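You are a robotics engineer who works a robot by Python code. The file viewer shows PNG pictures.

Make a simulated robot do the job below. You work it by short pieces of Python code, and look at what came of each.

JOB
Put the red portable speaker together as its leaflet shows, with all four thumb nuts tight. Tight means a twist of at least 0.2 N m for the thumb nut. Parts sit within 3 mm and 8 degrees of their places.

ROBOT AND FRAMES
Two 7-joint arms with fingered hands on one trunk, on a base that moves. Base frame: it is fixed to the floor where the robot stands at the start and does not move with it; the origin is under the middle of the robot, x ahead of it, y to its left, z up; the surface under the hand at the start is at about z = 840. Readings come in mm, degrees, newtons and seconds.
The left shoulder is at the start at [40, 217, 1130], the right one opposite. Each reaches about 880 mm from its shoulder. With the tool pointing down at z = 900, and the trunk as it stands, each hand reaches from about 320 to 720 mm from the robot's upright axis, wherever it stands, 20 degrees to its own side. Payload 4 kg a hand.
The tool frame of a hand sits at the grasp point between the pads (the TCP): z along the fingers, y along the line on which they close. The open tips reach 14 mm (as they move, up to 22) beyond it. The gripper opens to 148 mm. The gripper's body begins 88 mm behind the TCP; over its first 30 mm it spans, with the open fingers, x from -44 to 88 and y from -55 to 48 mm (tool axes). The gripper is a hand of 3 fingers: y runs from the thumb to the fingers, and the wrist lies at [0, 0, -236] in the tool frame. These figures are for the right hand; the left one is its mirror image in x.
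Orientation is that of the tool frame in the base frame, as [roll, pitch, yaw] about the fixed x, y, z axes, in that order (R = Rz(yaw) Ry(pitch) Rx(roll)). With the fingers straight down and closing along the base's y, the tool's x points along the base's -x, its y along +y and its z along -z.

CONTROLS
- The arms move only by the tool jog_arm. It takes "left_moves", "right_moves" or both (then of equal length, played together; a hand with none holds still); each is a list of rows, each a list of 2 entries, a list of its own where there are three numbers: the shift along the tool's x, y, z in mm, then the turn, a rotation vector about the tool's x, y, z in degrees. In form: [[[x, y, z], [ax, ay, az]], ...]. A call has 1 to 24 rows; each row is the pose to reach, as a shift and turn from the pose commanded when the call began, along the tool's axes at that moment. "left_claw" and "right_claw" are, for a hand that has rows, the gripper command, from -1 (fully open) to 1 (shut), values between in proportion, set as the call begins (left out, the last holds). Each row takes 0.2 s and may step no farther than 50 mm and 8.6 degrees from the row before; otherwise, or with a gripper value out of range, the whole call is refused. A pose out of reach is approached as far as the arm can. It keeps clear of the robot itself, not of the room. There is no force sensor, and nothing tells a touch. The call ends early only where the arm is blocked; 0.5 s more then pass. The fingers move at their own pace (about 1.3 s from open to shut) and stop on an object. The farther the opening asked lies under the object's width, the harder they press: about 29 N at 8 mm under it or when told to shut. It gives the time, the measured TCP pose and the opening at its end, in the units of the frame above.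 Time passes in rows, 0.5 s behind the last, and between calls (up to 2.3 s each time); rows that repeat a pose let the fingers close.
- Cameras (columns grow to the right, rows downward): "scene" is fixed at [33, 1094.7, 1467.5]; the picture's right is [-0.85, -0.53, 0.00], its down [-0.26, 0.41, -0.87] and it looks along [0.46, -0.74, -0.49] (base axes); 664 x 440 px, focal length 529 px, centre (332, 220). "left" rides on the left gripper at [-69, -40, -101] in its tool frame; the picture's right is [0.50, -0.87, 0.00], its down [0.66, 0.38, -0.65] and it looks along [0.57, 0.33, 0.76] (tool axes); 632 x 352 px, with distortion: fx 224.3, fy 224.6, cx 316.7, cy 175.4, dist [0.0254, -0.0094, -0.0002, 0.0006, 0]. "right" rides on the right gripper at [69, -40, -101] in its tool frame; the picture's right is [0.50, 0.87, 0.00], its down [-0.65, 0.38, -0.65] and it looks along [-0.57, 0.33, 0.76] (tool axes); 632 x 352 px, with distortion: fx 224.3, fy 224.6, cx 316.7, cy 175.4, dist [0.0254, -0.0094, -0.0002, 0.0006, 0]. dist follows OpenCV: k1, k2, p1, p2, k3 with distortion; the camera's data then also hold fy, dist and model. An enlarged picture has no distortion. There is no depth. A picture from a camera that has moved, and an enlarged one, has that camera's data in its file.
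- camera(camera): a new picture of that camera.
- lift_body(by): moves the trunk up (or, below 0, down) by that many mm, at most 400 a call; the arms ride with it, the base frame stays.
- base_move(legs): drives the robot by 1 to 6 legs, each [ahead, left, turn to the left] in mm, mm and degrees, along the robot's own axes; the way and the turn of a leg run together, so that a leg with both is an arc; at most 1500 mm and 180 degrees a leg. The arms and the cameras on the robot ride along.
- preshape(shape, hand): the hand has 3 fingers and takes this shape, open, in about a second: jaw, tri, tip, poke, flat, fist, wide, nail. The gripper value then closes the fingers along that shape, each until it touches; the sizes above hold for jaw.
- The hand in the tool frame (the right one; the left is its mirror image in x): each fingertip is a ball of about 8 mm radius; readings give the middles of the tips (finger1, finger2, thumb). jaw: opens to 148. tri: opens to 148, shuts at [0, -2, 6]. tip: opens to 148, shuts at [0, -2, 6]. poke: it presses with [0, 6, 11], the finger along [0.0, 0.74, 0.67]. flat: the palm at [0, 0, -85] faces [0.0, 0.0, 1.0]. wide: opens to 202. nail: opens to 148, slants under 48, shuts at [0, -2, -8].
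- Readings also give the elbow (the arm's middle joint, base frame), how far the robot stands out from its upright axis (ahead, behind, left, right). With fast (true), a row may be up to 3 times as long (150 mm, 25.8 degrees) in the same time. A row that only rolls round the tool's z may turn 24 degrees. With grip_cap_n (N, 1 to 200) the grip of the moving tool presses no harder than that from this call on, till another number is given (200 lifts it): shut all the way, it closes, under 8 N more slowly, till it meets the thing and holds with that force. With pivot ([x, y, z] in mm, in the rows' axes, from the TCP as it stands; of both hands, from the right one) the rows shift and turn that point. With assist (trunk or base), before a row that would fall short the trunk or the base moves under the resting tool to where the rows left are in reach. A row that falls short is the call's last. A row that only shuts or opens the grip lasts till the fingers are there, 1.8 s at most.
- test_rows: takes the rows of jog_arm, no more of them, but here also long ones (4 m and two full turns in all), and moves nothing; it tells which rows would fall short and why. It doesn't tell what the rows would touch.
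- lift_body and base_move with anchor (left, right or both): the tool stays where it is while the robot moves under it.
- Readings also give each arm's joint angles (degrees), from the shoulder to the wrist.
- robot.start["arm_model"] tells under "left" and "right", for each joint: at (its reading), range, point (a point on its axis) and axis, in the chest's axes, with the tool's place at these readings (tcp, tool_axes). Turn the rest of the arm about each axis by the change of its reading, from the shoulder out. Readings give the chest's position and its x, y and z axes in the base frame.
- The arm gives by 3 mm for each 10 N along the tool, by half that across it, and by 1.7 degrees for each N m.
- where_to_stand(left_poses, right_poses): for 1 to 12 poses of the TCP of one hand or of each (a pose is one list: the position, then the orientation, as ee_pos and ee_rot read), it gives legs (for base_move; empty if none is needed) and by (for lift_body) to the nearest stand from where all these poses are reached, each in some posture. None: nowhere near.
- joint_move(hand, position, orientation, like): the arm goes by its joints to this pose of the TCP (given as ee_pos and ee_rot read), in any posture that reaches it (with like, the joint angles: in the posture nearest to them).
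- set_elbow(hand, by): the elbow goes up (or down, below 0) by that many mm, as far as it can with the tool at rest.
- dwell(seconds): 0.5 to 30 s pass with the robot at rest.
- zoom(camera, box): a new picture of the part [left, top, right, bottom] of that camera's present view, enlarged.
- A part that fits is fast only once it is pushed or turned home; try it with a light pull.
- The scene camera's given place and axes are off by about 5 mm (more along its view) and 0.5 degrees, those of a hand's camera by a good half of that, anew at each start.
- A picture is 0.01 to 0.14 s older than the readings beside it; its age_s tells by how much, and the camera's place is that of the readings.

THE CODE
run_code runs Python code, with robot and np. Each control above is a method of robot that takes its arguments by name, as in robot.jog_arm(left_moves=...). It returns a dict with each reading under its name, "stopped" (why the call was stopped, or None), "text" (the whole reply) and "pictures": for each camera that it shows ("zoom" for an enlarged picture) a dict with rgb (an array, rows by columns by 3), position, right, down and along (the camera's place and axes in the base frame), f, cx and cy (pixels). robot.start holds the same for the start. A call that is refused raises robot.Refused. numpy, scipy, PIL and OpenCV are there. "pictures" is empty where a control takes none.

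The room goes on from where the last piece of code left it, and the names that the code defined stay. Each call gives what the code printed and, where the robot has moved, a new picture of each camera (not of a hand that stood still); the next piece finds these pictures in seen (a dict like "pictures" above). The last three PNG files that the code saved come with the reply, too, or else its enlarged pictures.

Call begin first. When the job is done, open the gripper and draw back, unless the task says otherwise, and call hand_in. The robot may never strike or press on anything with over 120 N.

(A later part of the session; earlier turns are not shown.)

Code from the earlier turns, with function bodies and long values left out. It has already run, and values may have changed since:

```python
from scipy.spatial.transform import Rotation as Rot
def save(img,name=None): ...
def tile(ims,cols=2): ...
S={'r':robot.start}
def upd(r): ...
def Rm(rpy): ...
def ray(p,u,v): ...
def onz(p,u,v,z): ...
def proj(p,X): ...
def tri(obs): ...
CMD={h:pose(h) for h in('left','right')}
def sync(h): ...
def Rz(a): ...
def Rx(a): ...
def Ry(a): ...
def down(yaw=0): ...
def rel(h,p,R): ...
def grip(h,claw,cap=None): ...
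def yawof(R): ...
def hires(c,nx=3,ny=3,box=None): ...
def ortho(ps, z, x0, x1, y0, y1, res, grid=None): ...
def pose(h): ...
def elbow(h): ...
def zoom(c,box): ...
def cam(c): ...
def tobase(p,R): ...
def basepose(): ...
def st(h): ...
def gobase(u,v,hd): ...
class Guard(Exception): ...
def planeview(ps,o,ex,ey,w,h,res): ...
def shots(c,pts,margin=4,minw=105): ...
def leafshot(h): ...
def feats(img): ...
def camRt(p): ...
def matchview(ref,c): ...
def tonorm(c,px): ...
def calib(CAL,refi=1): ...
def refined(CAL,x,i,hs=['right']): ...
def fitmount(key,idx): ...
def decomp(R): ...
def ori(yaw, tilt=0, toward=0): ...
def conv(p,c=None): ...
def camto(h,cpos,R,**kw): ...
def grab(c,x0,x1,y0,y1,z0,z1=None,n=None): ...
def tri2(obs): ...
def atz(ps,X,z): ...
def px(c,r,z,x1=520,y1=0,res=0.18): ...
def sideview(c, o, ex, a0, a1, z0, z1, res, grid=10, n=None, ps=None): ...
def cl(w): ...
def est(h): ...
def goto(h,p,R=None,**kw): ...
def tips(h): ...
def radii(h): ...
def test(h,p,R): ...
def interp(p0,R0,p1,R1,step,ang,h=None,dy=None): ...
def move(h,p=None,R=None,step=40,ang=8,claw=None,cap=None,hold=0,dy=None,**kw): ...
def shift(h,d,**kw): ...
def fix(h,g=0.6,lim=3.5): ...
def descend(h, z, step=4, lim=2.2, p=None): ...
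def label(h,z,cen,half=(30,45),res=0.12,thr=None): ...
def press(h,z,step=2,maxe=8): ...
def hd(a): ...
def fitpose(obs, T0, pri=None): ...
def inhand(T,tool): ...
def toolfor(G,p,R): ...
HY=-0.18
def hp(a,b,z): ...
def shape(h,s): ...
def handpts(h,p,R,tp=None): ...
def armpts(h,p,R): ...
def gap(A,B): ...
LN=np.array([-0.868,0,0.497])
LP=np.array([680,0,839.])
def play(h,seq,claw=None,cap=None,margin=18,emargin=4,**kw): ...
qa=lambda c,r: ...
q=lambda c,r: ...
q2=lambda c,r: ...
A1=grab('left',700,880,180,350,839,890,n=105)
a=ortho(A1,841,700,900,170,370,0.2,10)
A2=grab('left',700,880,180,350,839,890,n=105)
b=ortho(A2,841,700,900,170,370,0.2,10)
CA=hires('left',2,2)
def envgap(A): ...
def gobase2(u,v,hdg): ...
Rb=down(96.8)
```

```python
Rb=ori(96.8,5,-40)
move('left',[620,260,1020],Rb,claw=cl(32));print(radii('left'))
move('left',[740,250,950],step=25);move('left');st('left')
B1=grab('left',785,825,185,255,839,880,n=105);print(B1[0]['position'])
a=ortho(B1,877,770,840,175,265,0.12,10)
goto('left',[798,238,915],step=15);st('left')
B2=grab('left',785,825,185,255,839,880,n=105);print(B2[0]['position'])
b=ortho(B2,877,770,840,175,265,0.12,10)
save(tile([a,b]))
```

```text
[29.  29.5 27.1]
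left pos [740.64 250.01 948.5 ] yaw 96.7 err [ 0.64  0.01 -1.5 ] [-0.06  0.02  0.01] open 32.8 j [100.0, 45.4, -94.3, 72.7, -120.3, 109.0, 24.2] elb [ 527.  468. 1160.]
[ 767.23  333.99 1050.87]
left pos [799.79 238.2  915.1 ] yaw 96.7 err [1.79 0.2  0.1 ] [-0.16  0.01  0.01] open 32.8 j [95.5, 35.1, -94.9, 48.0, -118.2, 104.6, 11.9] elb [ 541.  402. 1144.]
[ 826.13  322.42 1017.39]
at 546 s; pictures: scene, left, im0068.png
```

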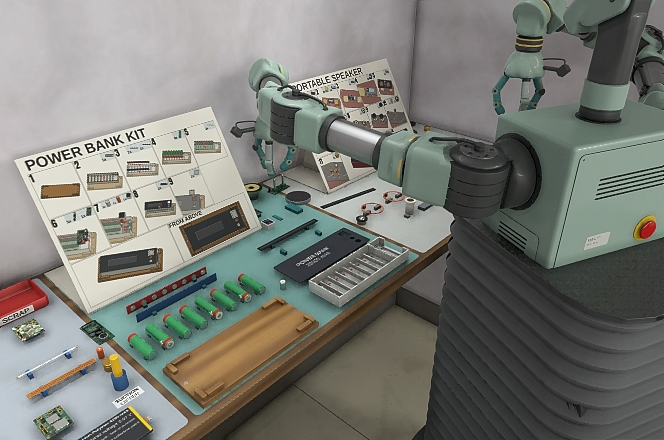

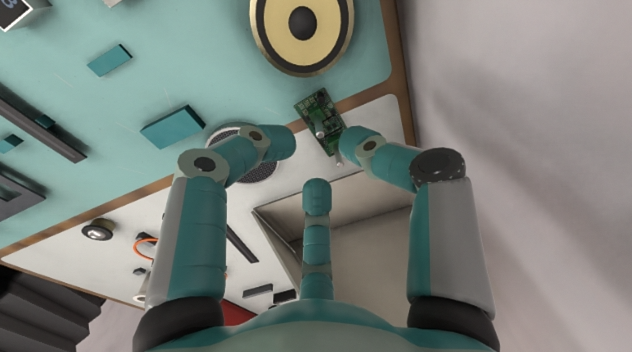

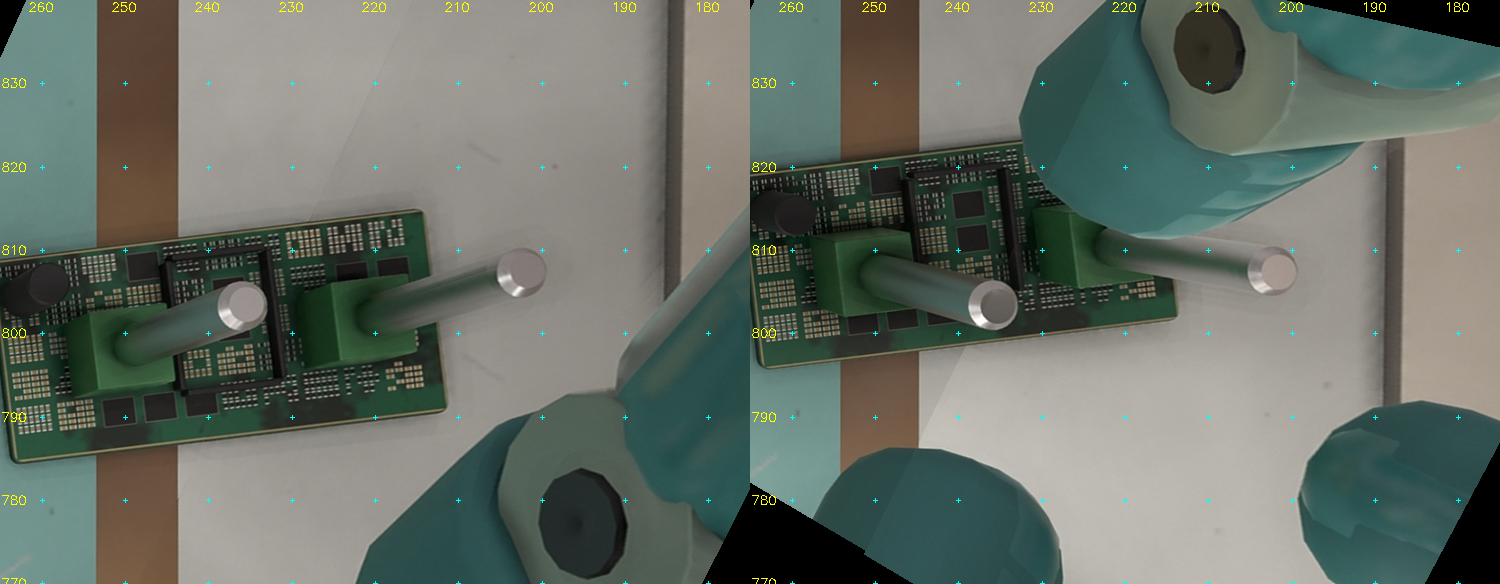

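```python
grip('left',cl(22));print(radii('left'))
pg=np.array([803.4,235.8,869.5])-Rb@[0,0,5.5]
goto('left',pg+[0,0,24],step=10)
descend('left',pg[2],step=6);st('left')
B3=grab('left',785,825,185,255,839,880,n=105);t0=B3[0]['tool'];print(t0[0]-pg)
save(ortho(B3,877,770,840,175,265,0.12,10))
```

```text
[18.6 18.2 19.5]
descended [(893.0, 0.7), (887.0, -0.5), (881.0, 0.7), (875.0, -0.6)]
left pos [802.57 235.65 874.8 ] yaw 96.7 err [-0.46 -0.46 -0.18] [-0.07  0.12  0.  ] open 22.2 j [91.2, 34.3, -93.8, 46.3, -117.7, 100.2, 13.0] elb [ 545.  396. 1118.]
[-0.96 -0.79 -0.27]
at 552 s; pictures: scene, left, im0069.png
```

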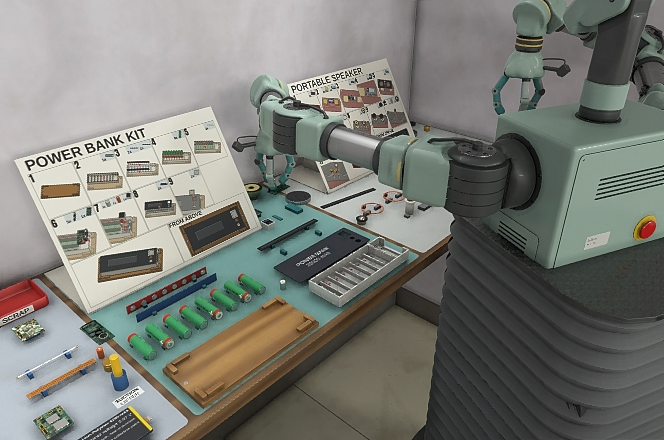

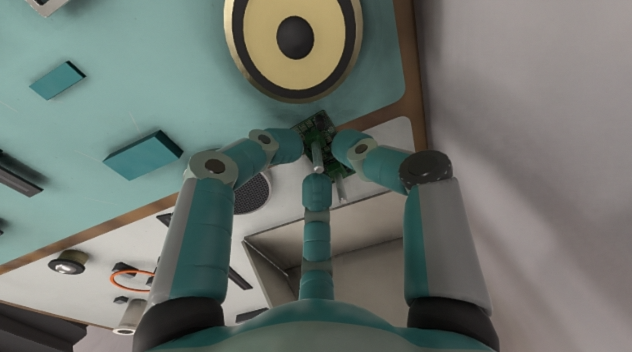

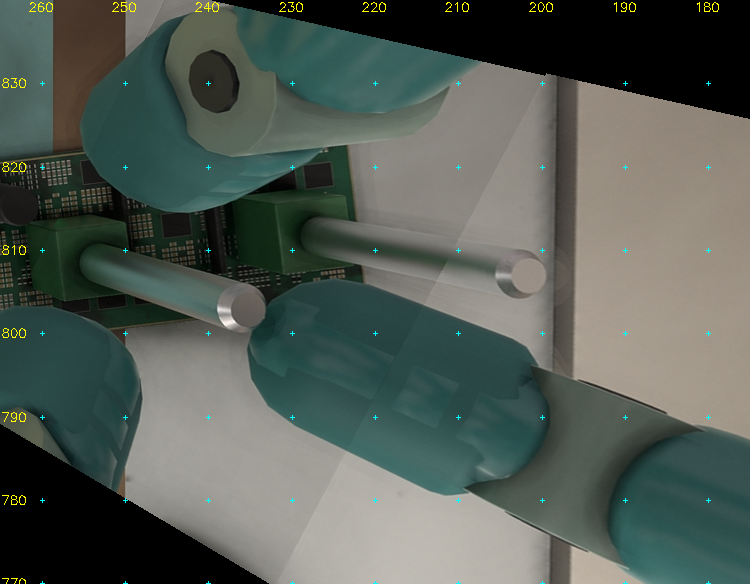

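```python
shift('left',[0.7,0.5,0])
grip('left',cl(14),cap=7);print(S['r']['left_fingertips'],S['r']['left_opening'])
grip('left',1,cap=7);move('left',hold=2);print(S['r']['left_fingertips'],S['r']['left_opening'])
grip('left',1,cap=14);print(S['r']['left_fingertips'],S['r']['left_opening'])
B3=grab('left',785,825,185,255,839,880,n=105);t0=B3[0]['tool']
a=ortho(B3,840.6,775,835,175,265,0.12,10)
shift('left',[0,0,12],step=4)
B4=grab('left',785,825,185,255,850,892,n=105);t1=B4[0]['tool'];print(t0[0],t1[0])
b=ortho(B4,840.6+t1[0][2]-t0[0][2],775,835,175,265,0.12,10)
save(tile([a,b]))
```

```text
[[-12.3, 6.8, 4.4], [12.0, 6.0, 5.8], [0.0, -13.7, 5.6]] 14.5
[[-8.2, 5.2, 6.5], [7.8, 5.5, 5.9], [0.2, -7.8, 5.6]] 0.6
[[-6.7, 3.6, 4.9], [7.8, 3.6, 6.3], [0.2, -7.8, 5.6]] 1.3
[803.06 236.24 875.92] [803.79 236.69 887.59]
at 557 s; pictures: scene, left, im0070.png
```

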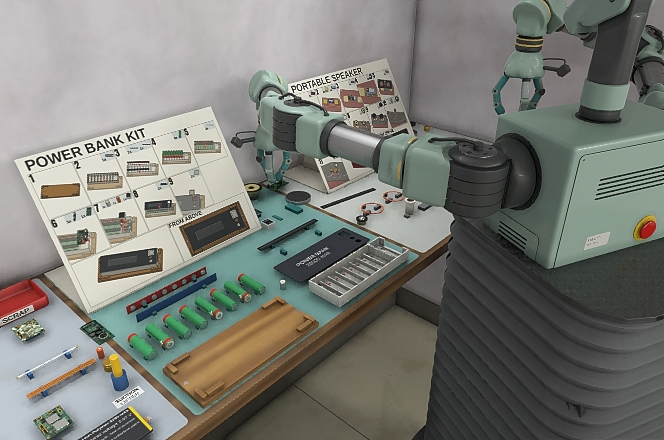

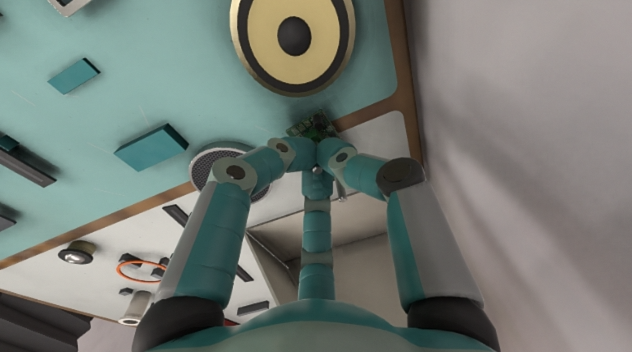

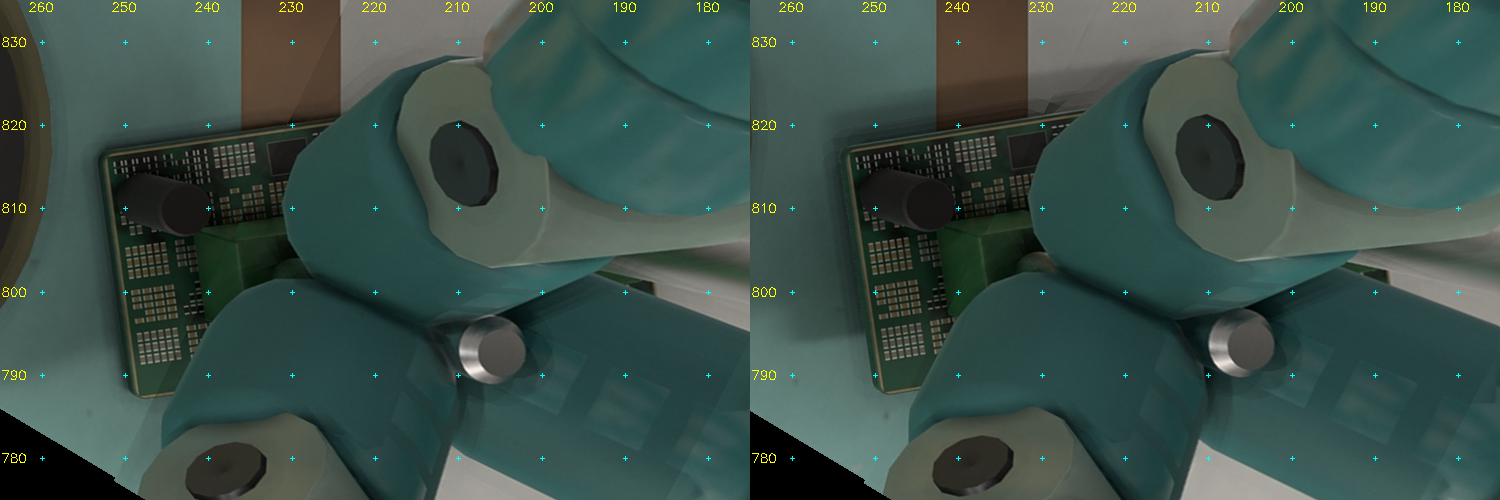

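```python
G=inhand((np.array([805.9,219.0,840.6]),Rz(7.5)),t0);print(G[0])
shift('left',[0,0,50],step=12)
move('left',[700,250,990],step=20)
move('right',[385,-305,1020],ori(60,8,90),claw=-1,step=25);st('right')
HC=np.array([424.4,-128,0])
pt,Rt=toolfor(G,hp(-39,0,877.8),Rz(HY));print(pt,decomp(Rt))
move('left',[480,50,1000],Rt,step=25);st('left')
move('left',[pt[0],pt[1],1000],step=20);st('left')
goto('left',pt+[0,0,32],step=12);st('left')
V=grab('right',362,405,-165,-90,875,945,n=105);print(V[0]['position'])
zb=(lambda t:(t[0]+t[1]@G[0])[2])(est('left'));print(zb)
save(tile([ortho(V,zb,355,420,-175,-80,0.12,10),ortho(V,881.5,355,420,-175,-80,0.12,10)]))
```

```text
[15.16  1.35 36.35]
right pos [ 383.35 -306.49 1020.5 ] yaw 59.7 err [-1.65 -1.49  0.5 ] [ 0.19 -0.02 -0.05] open 146.5 j [110.3, 49.3, -96.6, 85.7, -111.2, 121.2, 1.2] elb [ 105. -363. 1206.]
[ 384.89 -110.41  913.12] (array([-0.06, -0.06, -0.  ]), np.float64(89.13469763070933))
left pos [ 480.75   47.5  1000.1 ] yaw 89.2 err [ 0.75 -2.5   0.1 ] [ 0.27 -0.11  0.18] open 1.2 j [102.7, 23.9, -83.5, 108.1, -119.0, 116.9, 70.6] elb [ 534.  336. 1195.]
left pos [ 387.   -112.41  998.6 ] yaw 89.2 err [ 2.11 -2.   -1.4 ] [ 0.27 -0.01  0.17] open 1.7 j [102.6, -4.6, -83.1, 86.7, -121.6, 116.6, 77.8] elb [ 470.  164. 1198.]
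left pos [ 383.98 -111.42  944.5 ] yaw 89.1 err [-0.91 -1.01 -0.62] [ 0.17 -0.01  0.07] open 1.6 j [96.7, -4.1, -85.9, 90.0, -125.0, 112.5, 82.0] elb [ 478.  165. 1159.]
[ 380.5  -402.81 1107.69]
908.862131824904
at 573 s; pictures: scene, right, left, im0071.png
```

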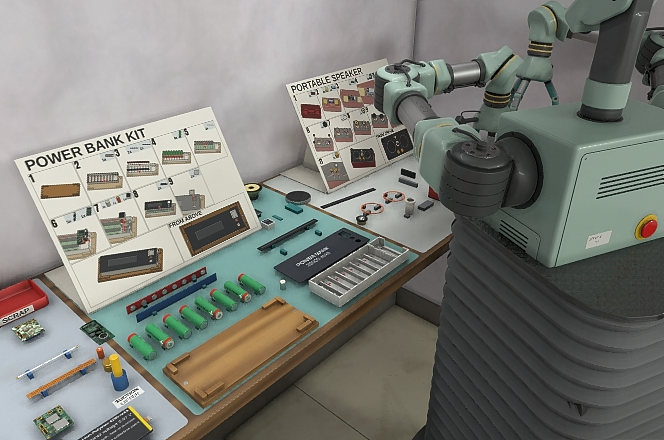

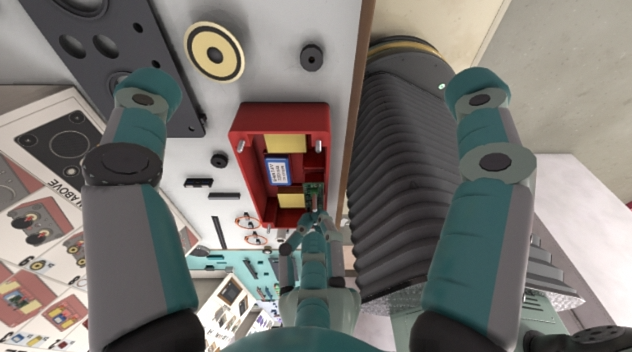

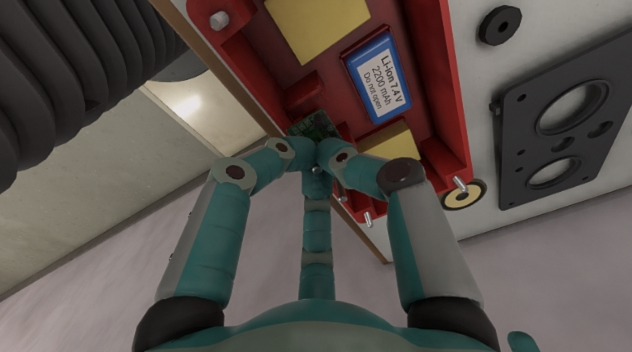

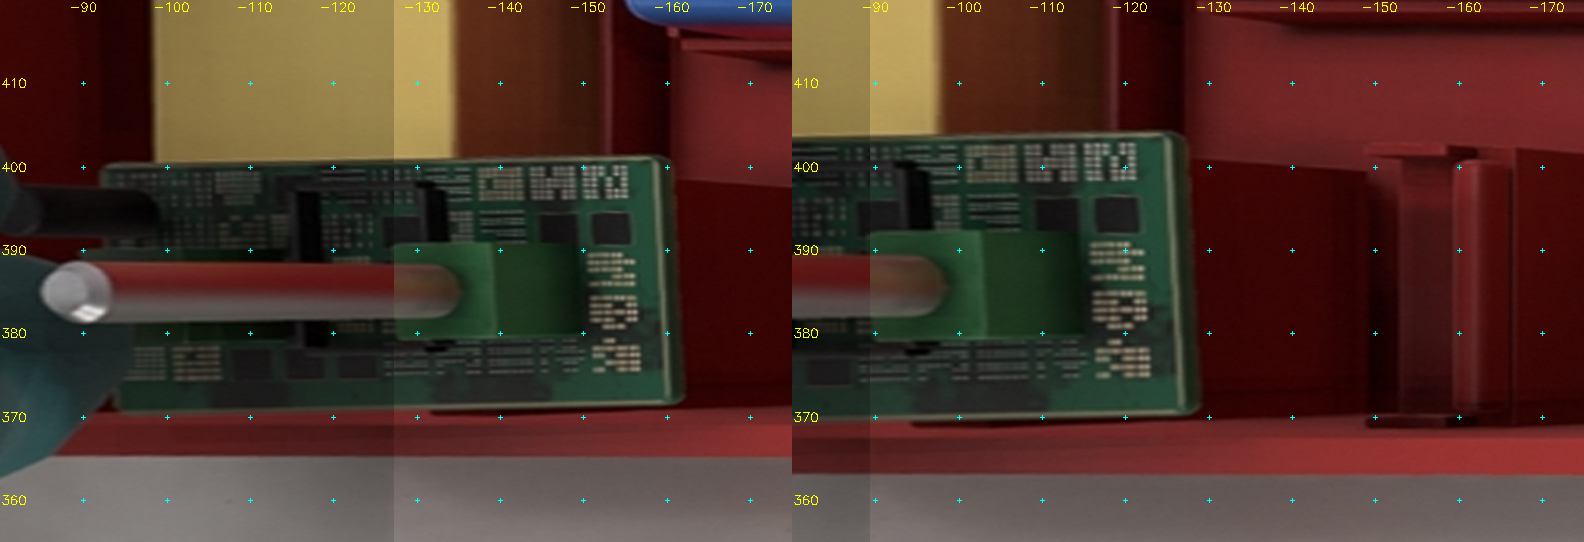

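```python
def turn(h,pivot,rv,d=(0,0,0),**kw):
    p,R=CMD[h];Q=Rot.from_rotvec(rv,degrees=True).as_matrix();pivot=np.array(pivot,float)
    return move(h,pivot+Q@(p-pivot)+np.array(d,float),Q@R,**kw)
turn('left',[386,-127,908],[-1.2,-0.8,-0.8])
descend('left',CMD['left'][0][2]-20,step=5)
V=grab('right',362,405,-165,-90,875,895,n=105);W_=grab('left',362,405,-120,-88,875,895,n=105)
zb=(lambda t:(t[0]+t[1]@G[0])[2])(W_[0]['tool']);print(zb,V[0]['position'],W_[0]['position'])
save(tile([ortho(V,zb,360,410,-175,-80,0.12,10),ortho(V,881.5,360,410,-175,-80,0.12,10),ortho(W_,zb,360,410,-175,-80,0.12,10),ortho(W_,881.5,360,410,-175,-80,0.12,10)]))
```

```text
descended [(939.7, 0.1), (934.7, 0.8), (929.7, -0.6), (924.7, 0.1)]
889.5536953377206 [ 380.61 -402.84 1107.63] [ 421.99  -28.34 1026.26]
at 577 s; pictures: scene, left, im0072.png
```

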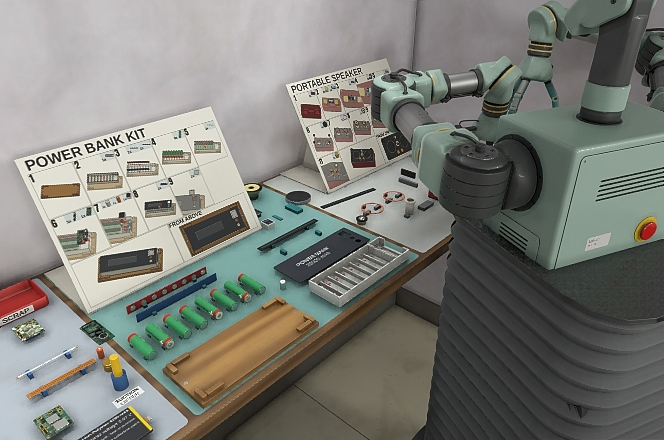

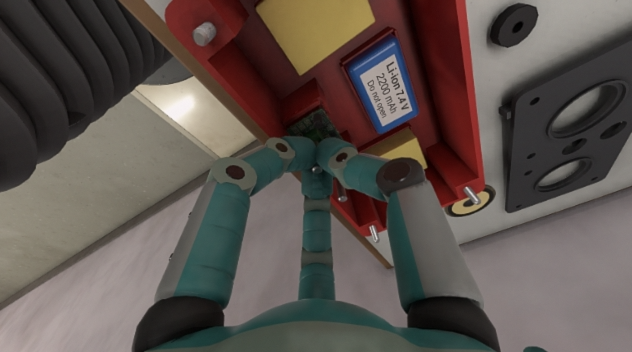

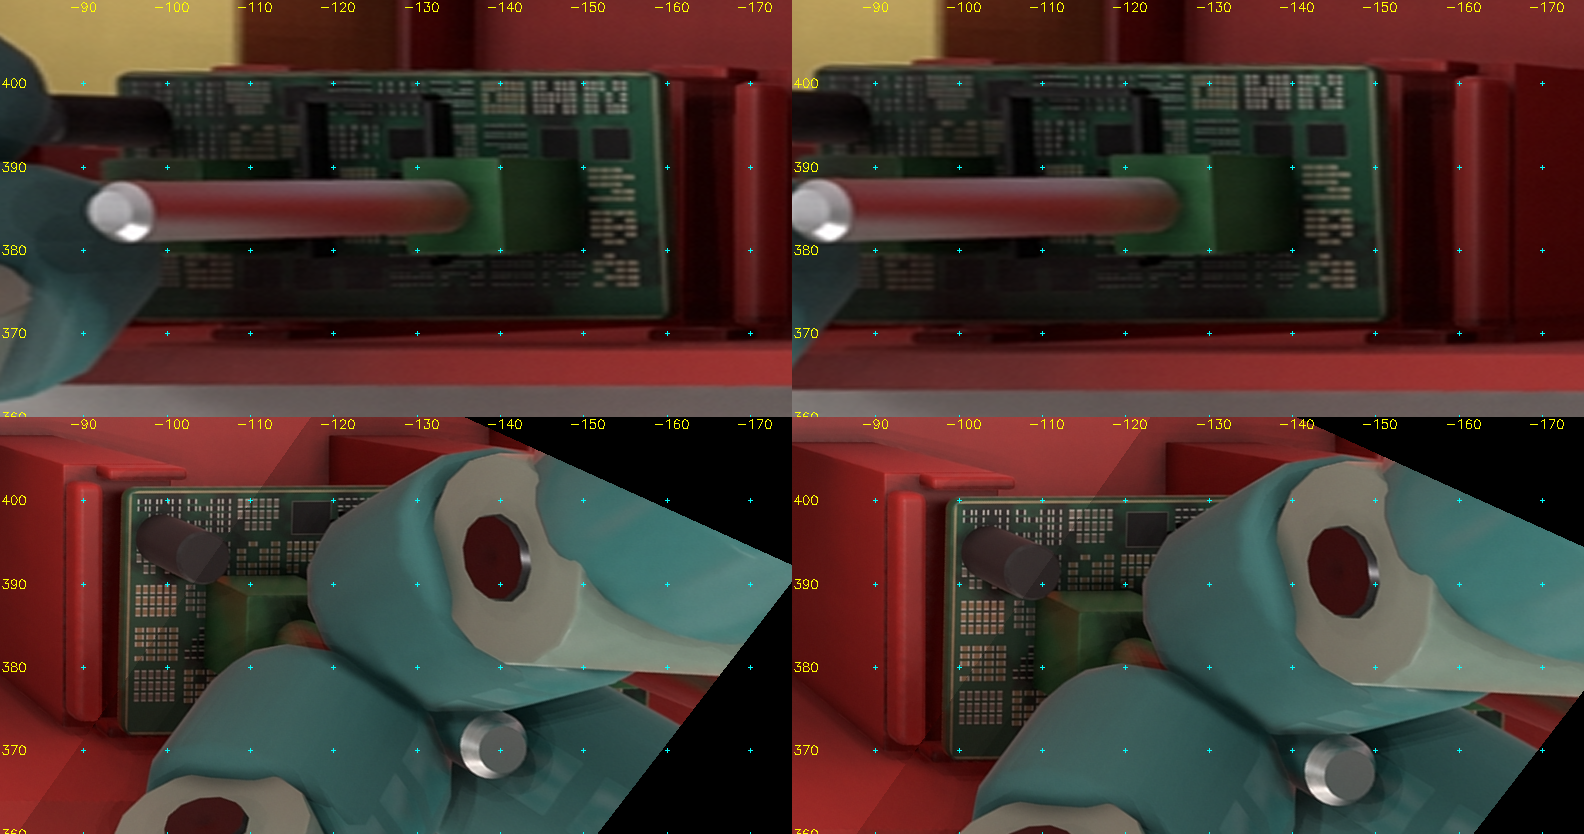

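```python
shift('left',[-0.4,-0.9,0])
z0=CMD['left'][0][2]
descend('left',z0-6,step=2,lim=1.8)
V=grab('right',362,405,-165,-90,875,895,n=105);W_=grab('left',362,405,-120,-88,875,895,n=105)
ims=[ortho(V,881.5,360,410,-175,-80,0.12,10),ortho(W_,881.5,360,410,-175,-80,0.12,10)]
descend('left',z0-12,step=1.5,lim=1.8)
V=grab('right',362,405,-165,-90,875,895,n=105);W_=grab('left',362,405,-120,-88,875,895,n=105)
zb=(lambda t:(t[0]+t[1]@G[0])[2])(W_[0]['tool']);print(zb)
save(tile(ims+[ortho(V,881.5,360,410,-175,-80,0.12,10),ortho(W_,881.5,360,410,-175,-80,0.12,10)]))
```

```text
descended [(922.7, 0.1), (920.7, -0.7), (918.7, 0.4)]
contact [(917.2, -0.8), (915.7, 0.1), (914.2, 1.0), (912.7, 2.8)] [0.24 1.06 2.77] [-0.31 -0.2  -0.07]
879.9316262445288
at 583 s; pictures: scene, left, im0073.png
```

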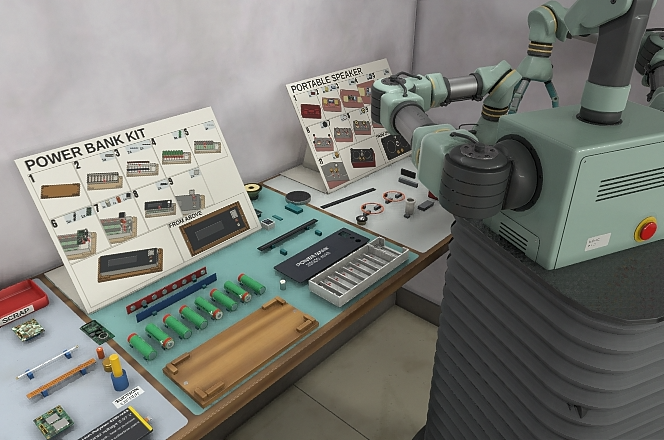

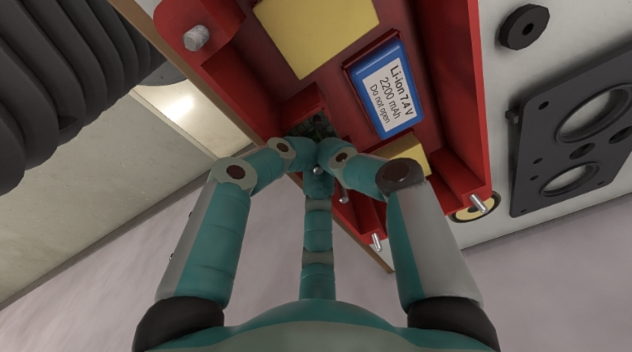

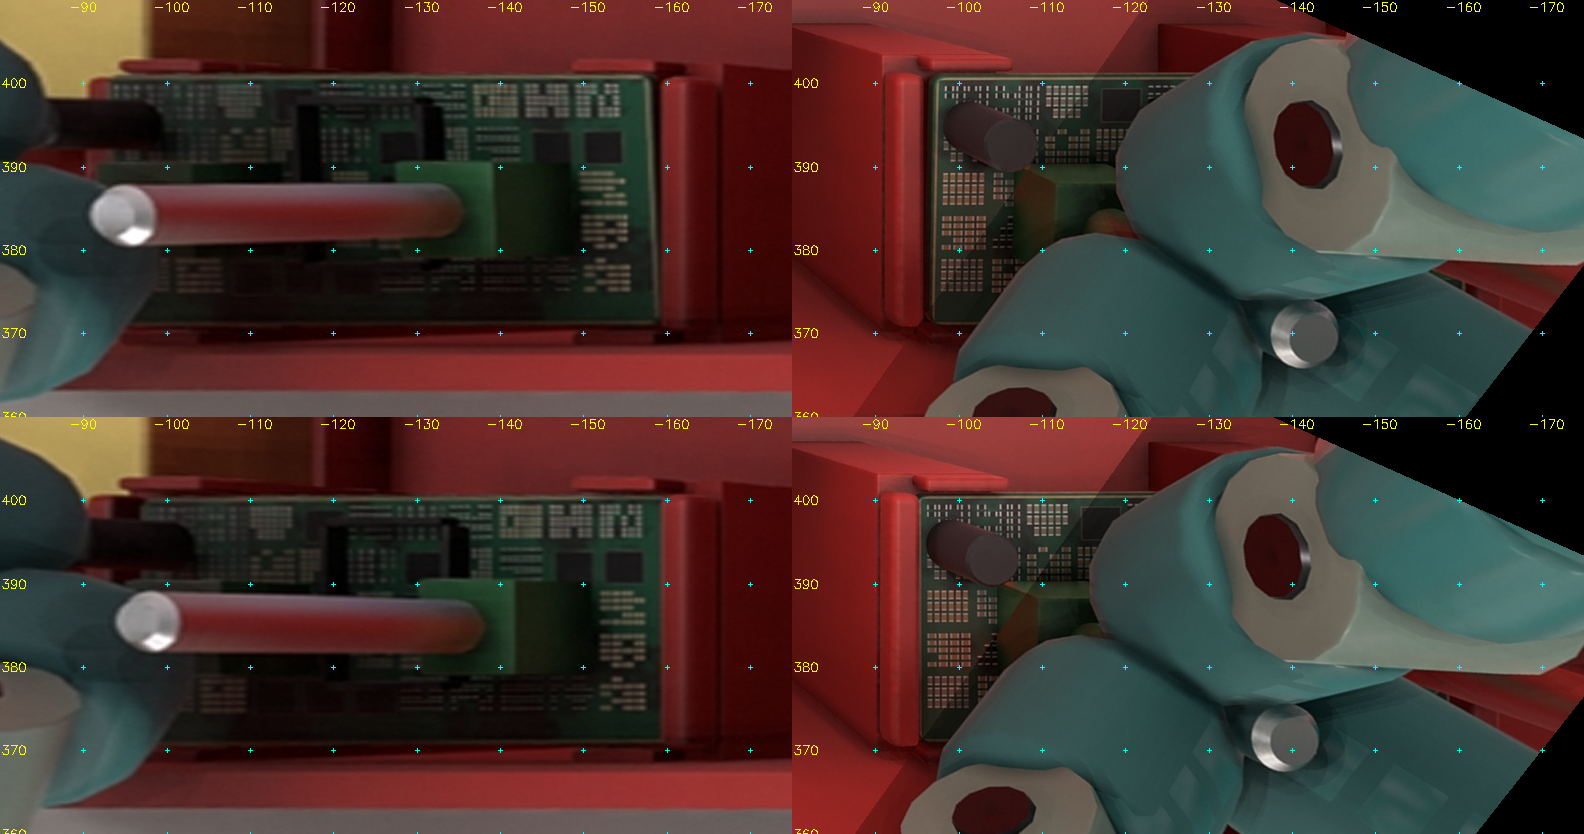

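```python
press('left',CMD['left'][0][2]-4.5,step=1.5,maxe=4.5)
V=grab('right',362,405,-165,-90,875,895,n=105);W_=grab('left',362,405,-120,-88,875,895,n=105)
ims=[ortho(V,881.5,360,410,-175,-80,0.12,10),ortho(W_,881.5,360,410,-175,-80,0.12,10)]
e=est('left')[0]-CMD['left'][0];print(e)
shift('left',[0,0,e[2]-0.5])
grip('left',cl(20),cap=7);print(radii('left'))
shift('left',[0,0,35],step=10)
V=grab('right',362,405,-165,-90,875,920,n=105);W_=grab('left',362,405,-165,-88,875,920,n=105)
print(V[0]['position'],W_[0]['position'])
save(tile(ims+[ortho(V,881.5,360,410,-175,-80,0.12,10),ortho(W_,881.5,360,410,-175,-80,0.12,10)]))
save(tile([ortho(V,914,360,410,-175,-80,0.12,10),ortho(W_,914,360,410,-175,-80,0.12,10)]))
```

```text
press (cmd,meas,give) [(911.2, 914.2, 1.0), (909.7, 913.0, 1.2), (908.2, 912.6, 2.3)] lateral [ 1.29 -1.6 ]
[ 1.51 -0.96  4.37]
[17.2 17.7 17.7]
[ 380.36 -402.88 1107.78] [ 421.83  -29.23 1048.11]
at 589 s; pictures: scene, left, im0074.png, im0075.png
```

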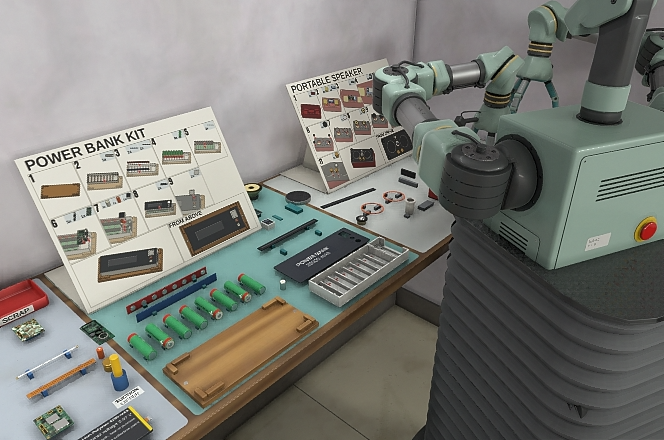

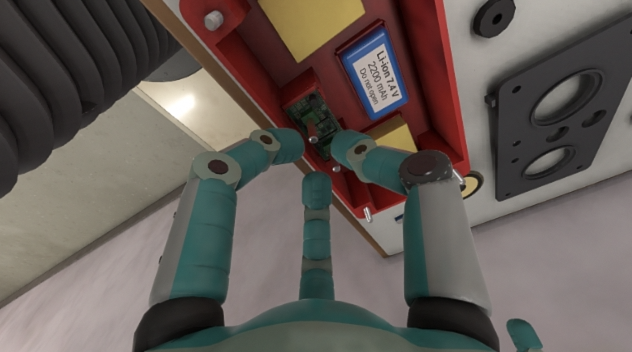

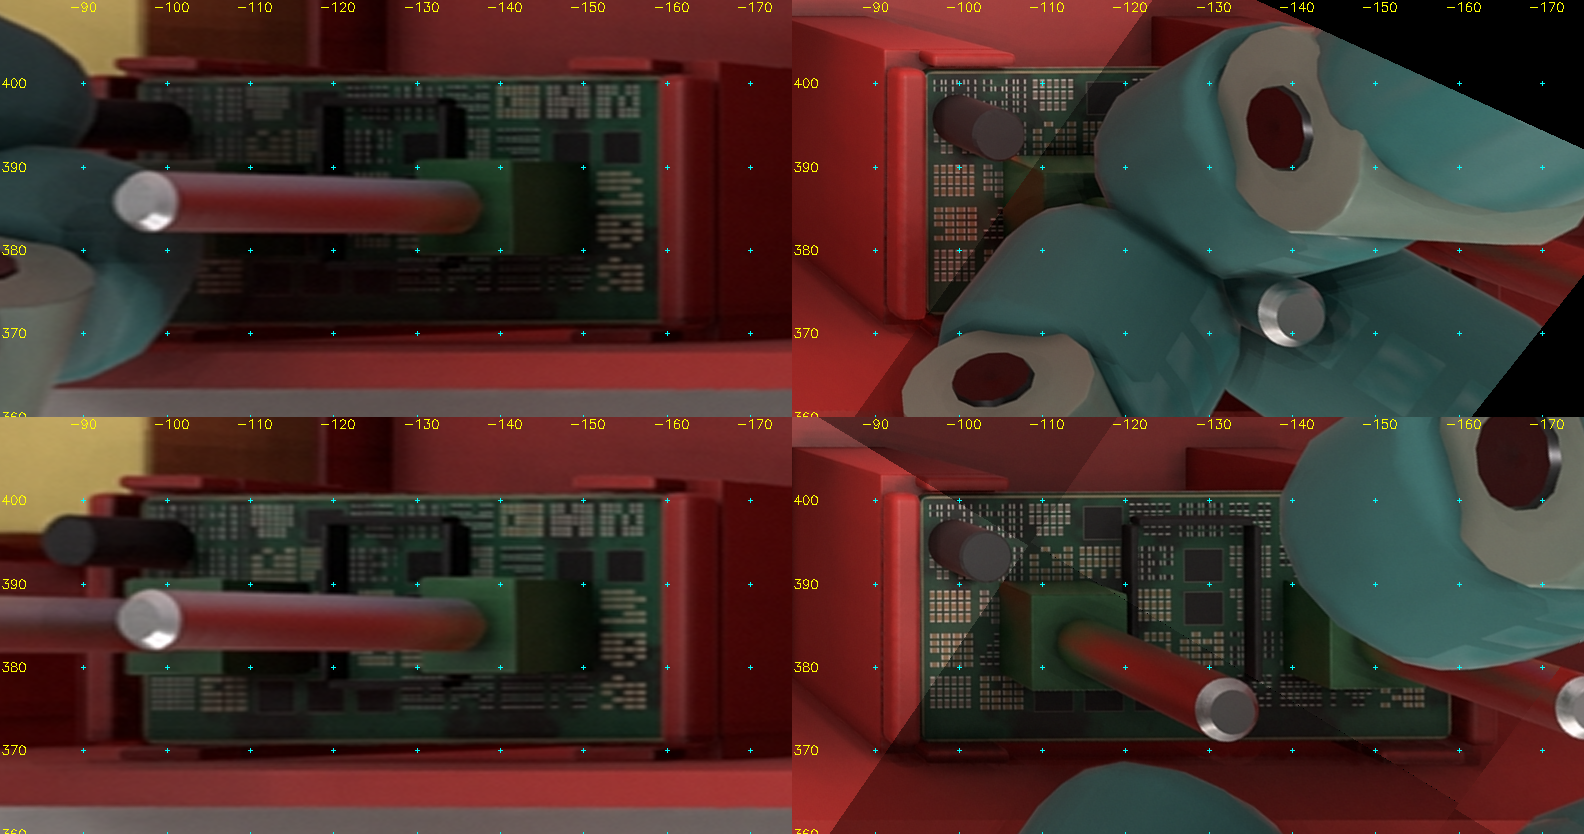

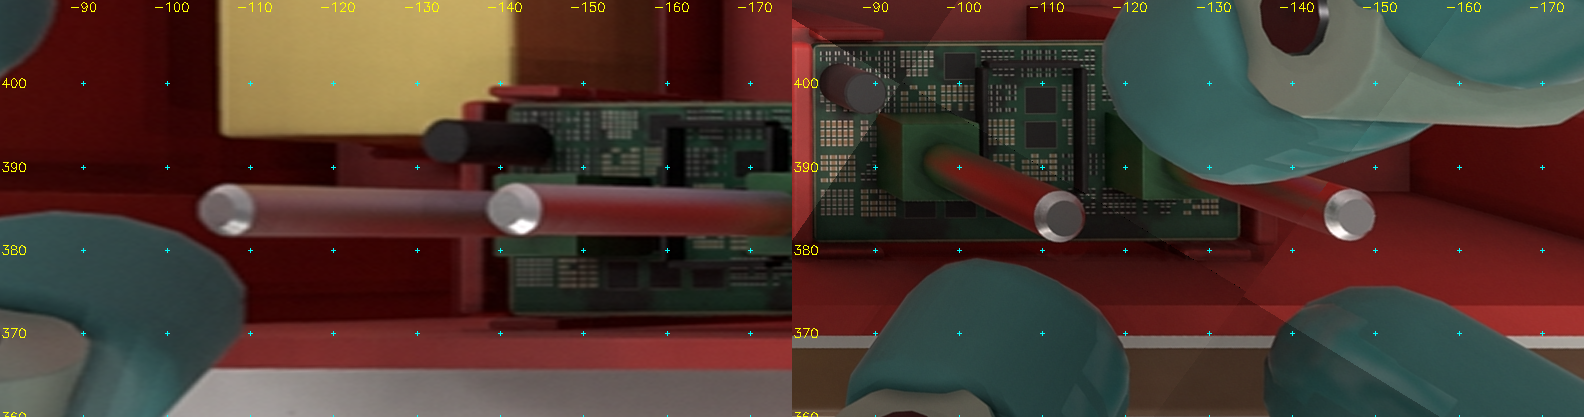

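```python
def boardpic():
    V=grab('right',362,405,-165,-90,875,900,n=105);return ortho(V,881.5,360,410,-175,-80,0.12,10)
ims=[boardpic()]
grip('left',1,cap=29)
for v in(-110.7,-144.8):
    move('left',[385,v,945],down(90));fix('left');move('left',[385,v,934],step=5)
    press('left',917,step=1.7,maxe=8)
    ims.append(boardpic())
    move('left',[385,v,945],step=10)
ims.append(boardpic())
save(tile(ims))
```

```text
press (cmd,meas,give) [(932.3, 931.0, -1.3), (930.6, 930.5, -0.0), (928.9, 930.1, 1.3), (927.2, 929.7, 2.6), (925.5, 929.5, 4.1), (923.8, 929.1, 5.4), (922.1, 928.2, 6.2), (920.4, 928.1, 7.8), (918.7, 928.6, 9.9)] lateral [-0.76  0.4 ]
press (cmd,meas,give) [(932.3, 932.7, 0.9), (930.6, 932.6, 2.5), (928.9, 932.4, 4.0), (927.2, 931.6, 4.9), (925.5, 931.6, 6.6), (923.8, 931.5, 8.2)] lateral [-1.64 -1.22]
at 604 s; pictures: scene, left, im0076.png
```

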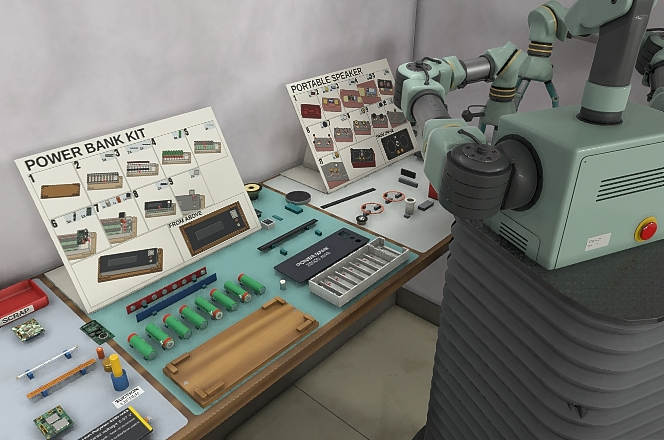

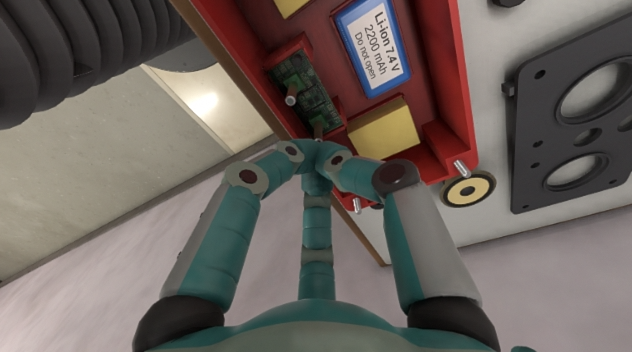

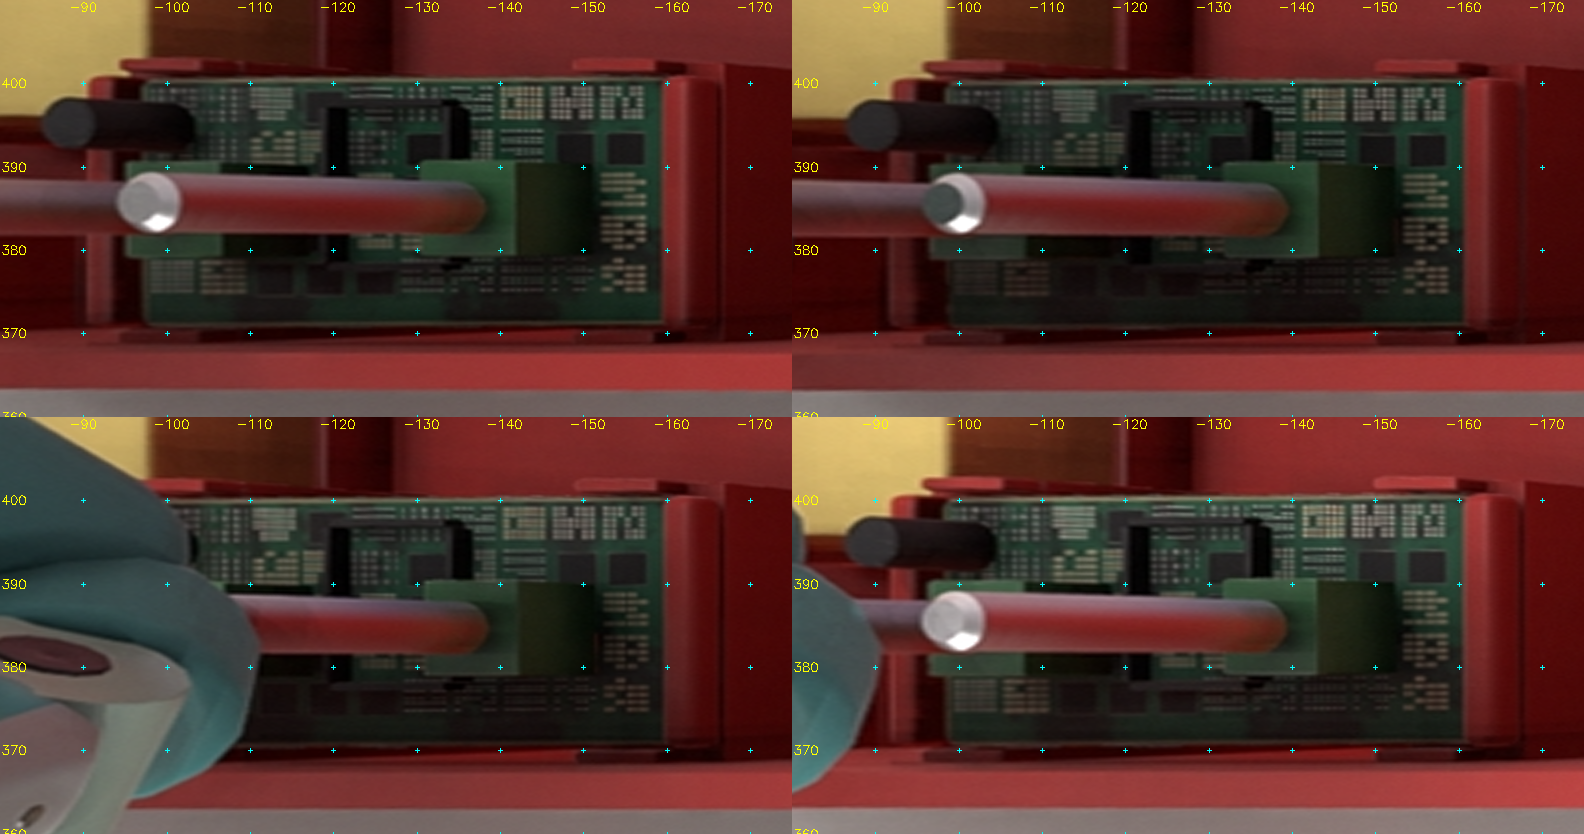

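```python
move('left',[385,-145,1000],step=20)
move('left',[540,200,1070],down(95),claw=-1)
gobase2(0,235,0)
move('right',[450,-300,1000],down(60),step=25,claw=cl(70))
camto('right',[400,-372,1040],ori(-30,15,180));move('right');st('right')
M1=grab('right',385,420,-390,-355,839,848,n=105);print(M1[0]['position'])
a=ortho(M1,845,380,420,-395,-350,0.07,5)
move('right',[402,-373,900],down(150));move('right');st('right')
M2=grab('right',385,420,-390,-355,839,848,n=105);print(M2[0]['position'])
b=ortho(M2,845,380,420,-395,-350,0.07,5)
save(tile([a,b]))
```

```text
base [  1.3 235.5  -0.1]
left pos [ 440.78  451.6  1070.6 ] yaw 119.9 err [0.42 0.67 0.3 ] [ 0.08 -0.01 -0.  ] open 146.9 j [115.0, 44.6, -88.4, 106.6, -113.4, 128.7, 48.9] elb [ 297.  684. 1236.]
right pos [ 514.25  -73.92 1019.8 ] yaw 84.4 err [ 0.77 -0.45  0.81] [-0.05 -0.03  0.01] open 146.5 j [110.2, 49.3, -96.6, 85.7, -111.3, 121.0, 1.4] elb [ 281. -241. 1204.]
right pos [ 452.28 -374.35  922.  ] yaw -30.7 err [-1.45  0.27  0.44] [-0.07  0.21  0.21] open 69.9 j [101.3, 59.7, -104.7, 48.4, -134.1, 131.9, 58.9] elb [ 246. -283. 1148.]
[ 399.24 -371.9  1040.33]
right pos [ 402.06 -371.73  900.6 ] yaw 150.2 err [0.06 1.27 0.6 ] [-0.32 -0.16  0.2 ] open 69.9 j [110.5, 81.2, -110.1, 81.9, -122.7, 109.7, -95.7] elb [ 118. -337. 1133.]
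[ 483.23 -374.35 1001.87]
at 626 s; pictures: scene, right, left, im0077.png
```

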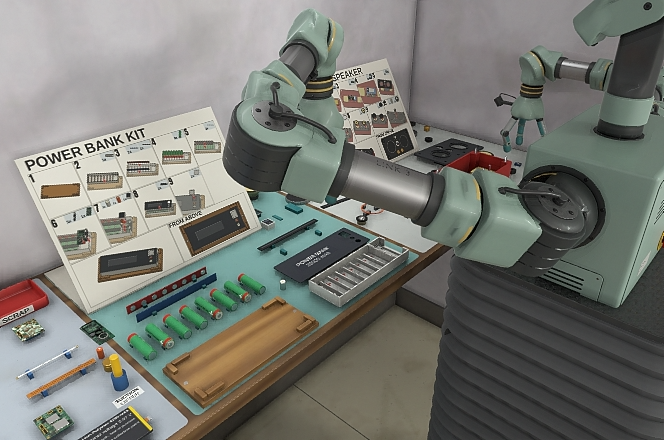

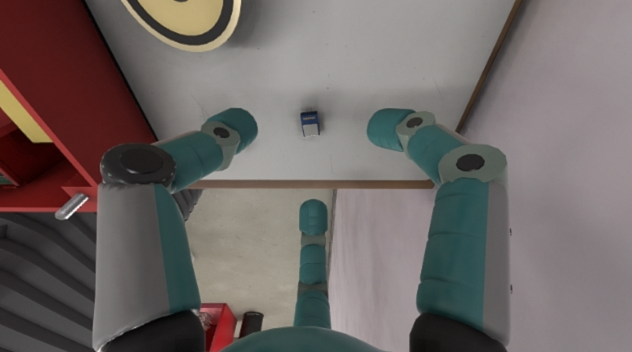

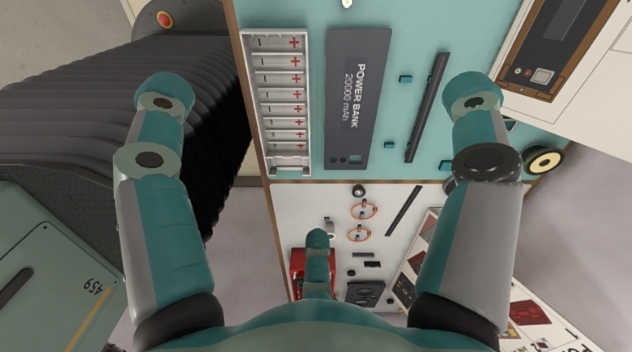

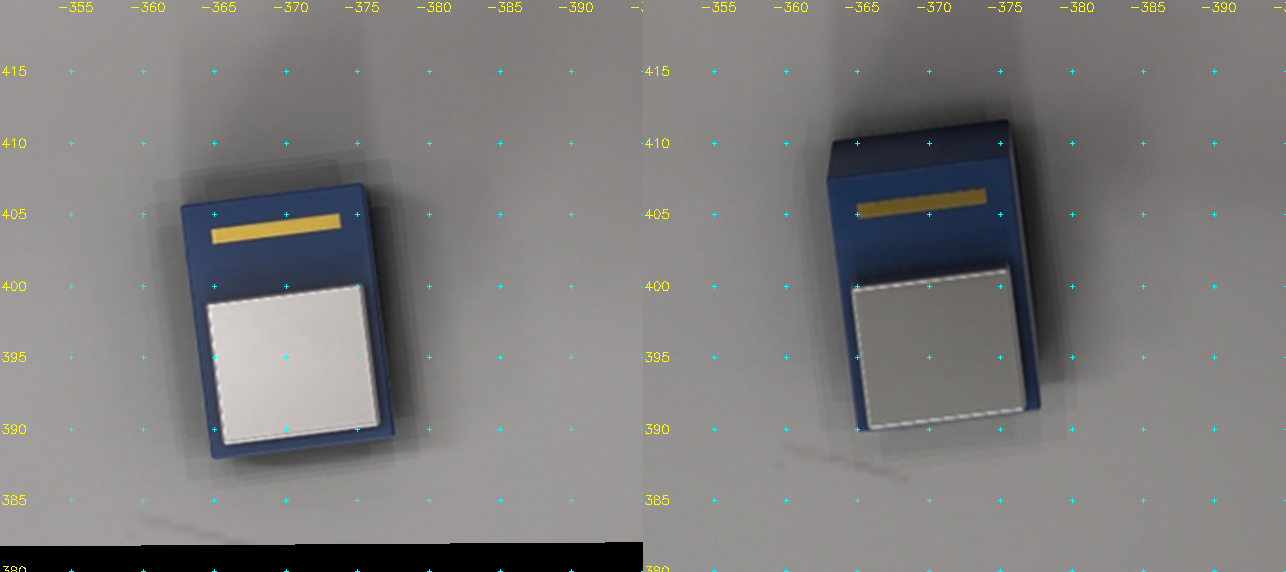

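```python
mc=np.array([398.3,-370.2,0]);pm=mc+15.05*hd(7.2)
move('right',[pm[0],pm[1],900],down(97.2),claw=cl(30));print(radii('right'))
goto('right',[pm[0],pm[1],872],step=10);st('right')
M3=grab('right',385,420,-390,-355,839,848,n=105);print(M3[0]['tool'][0])
a=ortho(M3,844.6,380,420,-395,-350,0.07,5)
b=ortho(M3,839,380,420,-395,-350,0.07,5)
save(tile([a,b]))
```

```text
[22.6 23.4 23.7]
right pos [ 413.58 -369.09  872.7 ] yaw 97.0 err [ 0.34 -0.78  0.7 ] [-0.01  0.1  -0.2 ] open 31.7 j [104.3, 79.3, -108.9, 80.1, -119.0, 103.3, -39.3] elb [ 129. -338. 1131.]
[ 412.55 -368.3   872.71]
at 629 s; pictures: scene, right, im0078.png
```

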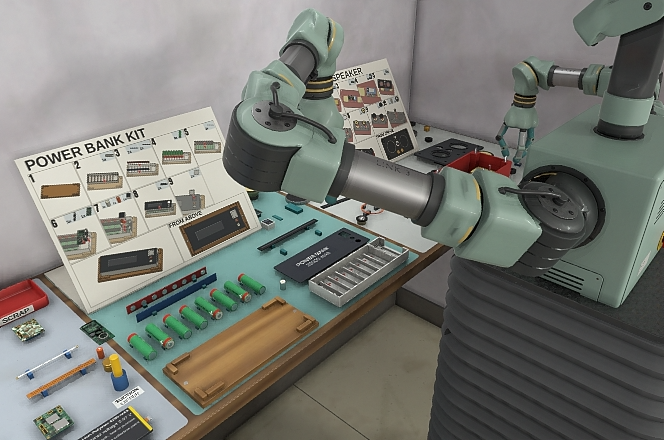

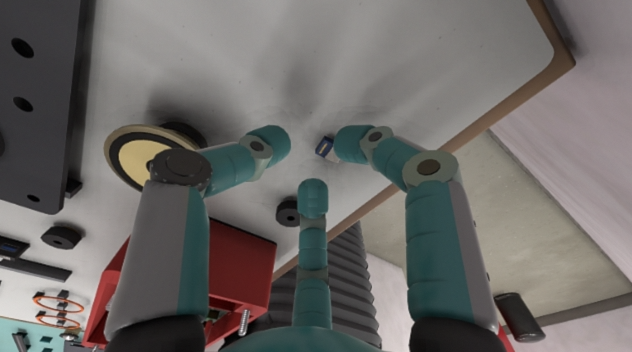

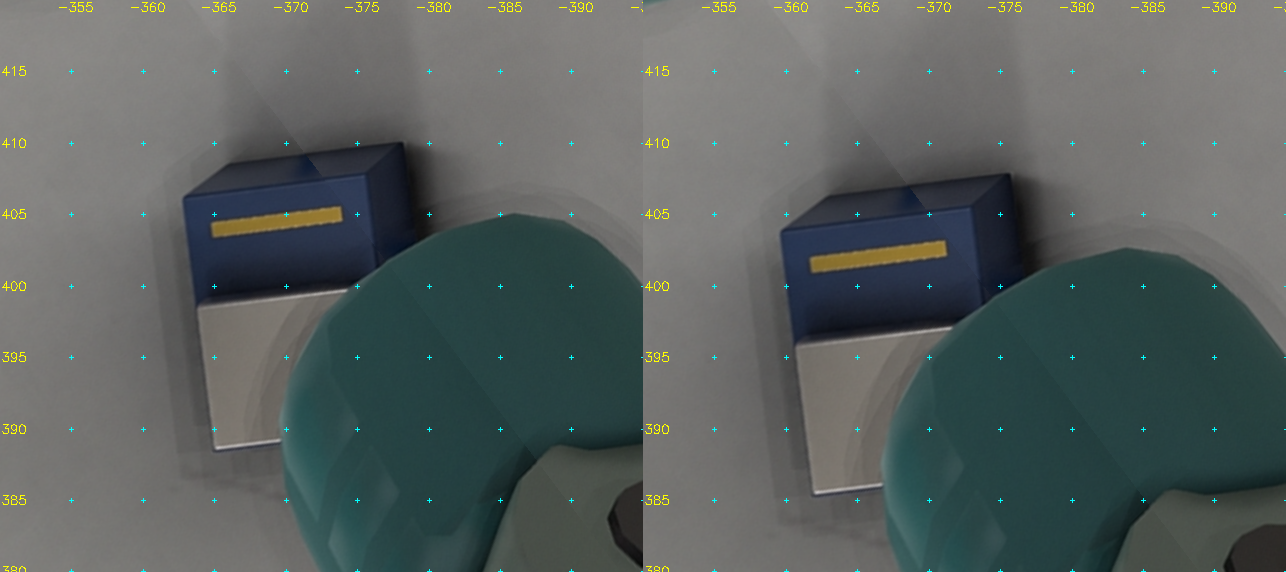

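```python
move('right',[pm[0]+0.2,pm[1]-0.1,860],step=5)
press('right',852,step=1,maxe=2.2)
print(est('right')[0],S['r']['right_fingertips'])
```

```text
press (cmd,meas,give) [(859.0, 859.4, -1.1), (858.0, 858.4, -1.1), (857.0, 857.2, -1.3), (856.0, 856.5, -1.0), (855.0, 855.8, -0.8), (854.0, 854.7, -0.8), (853.0, 854.6, 0.1), (852.0, 854.6, 1.1)] lateral [1.2  0.79]
[ 413.7  -367.56  854.6 ] [[19.7, 10.7, 6.2], [-20.6, 11.0, 5.3], [0.0, -23.7, 6.4]]
at 634 s; pictures: scene, right
```

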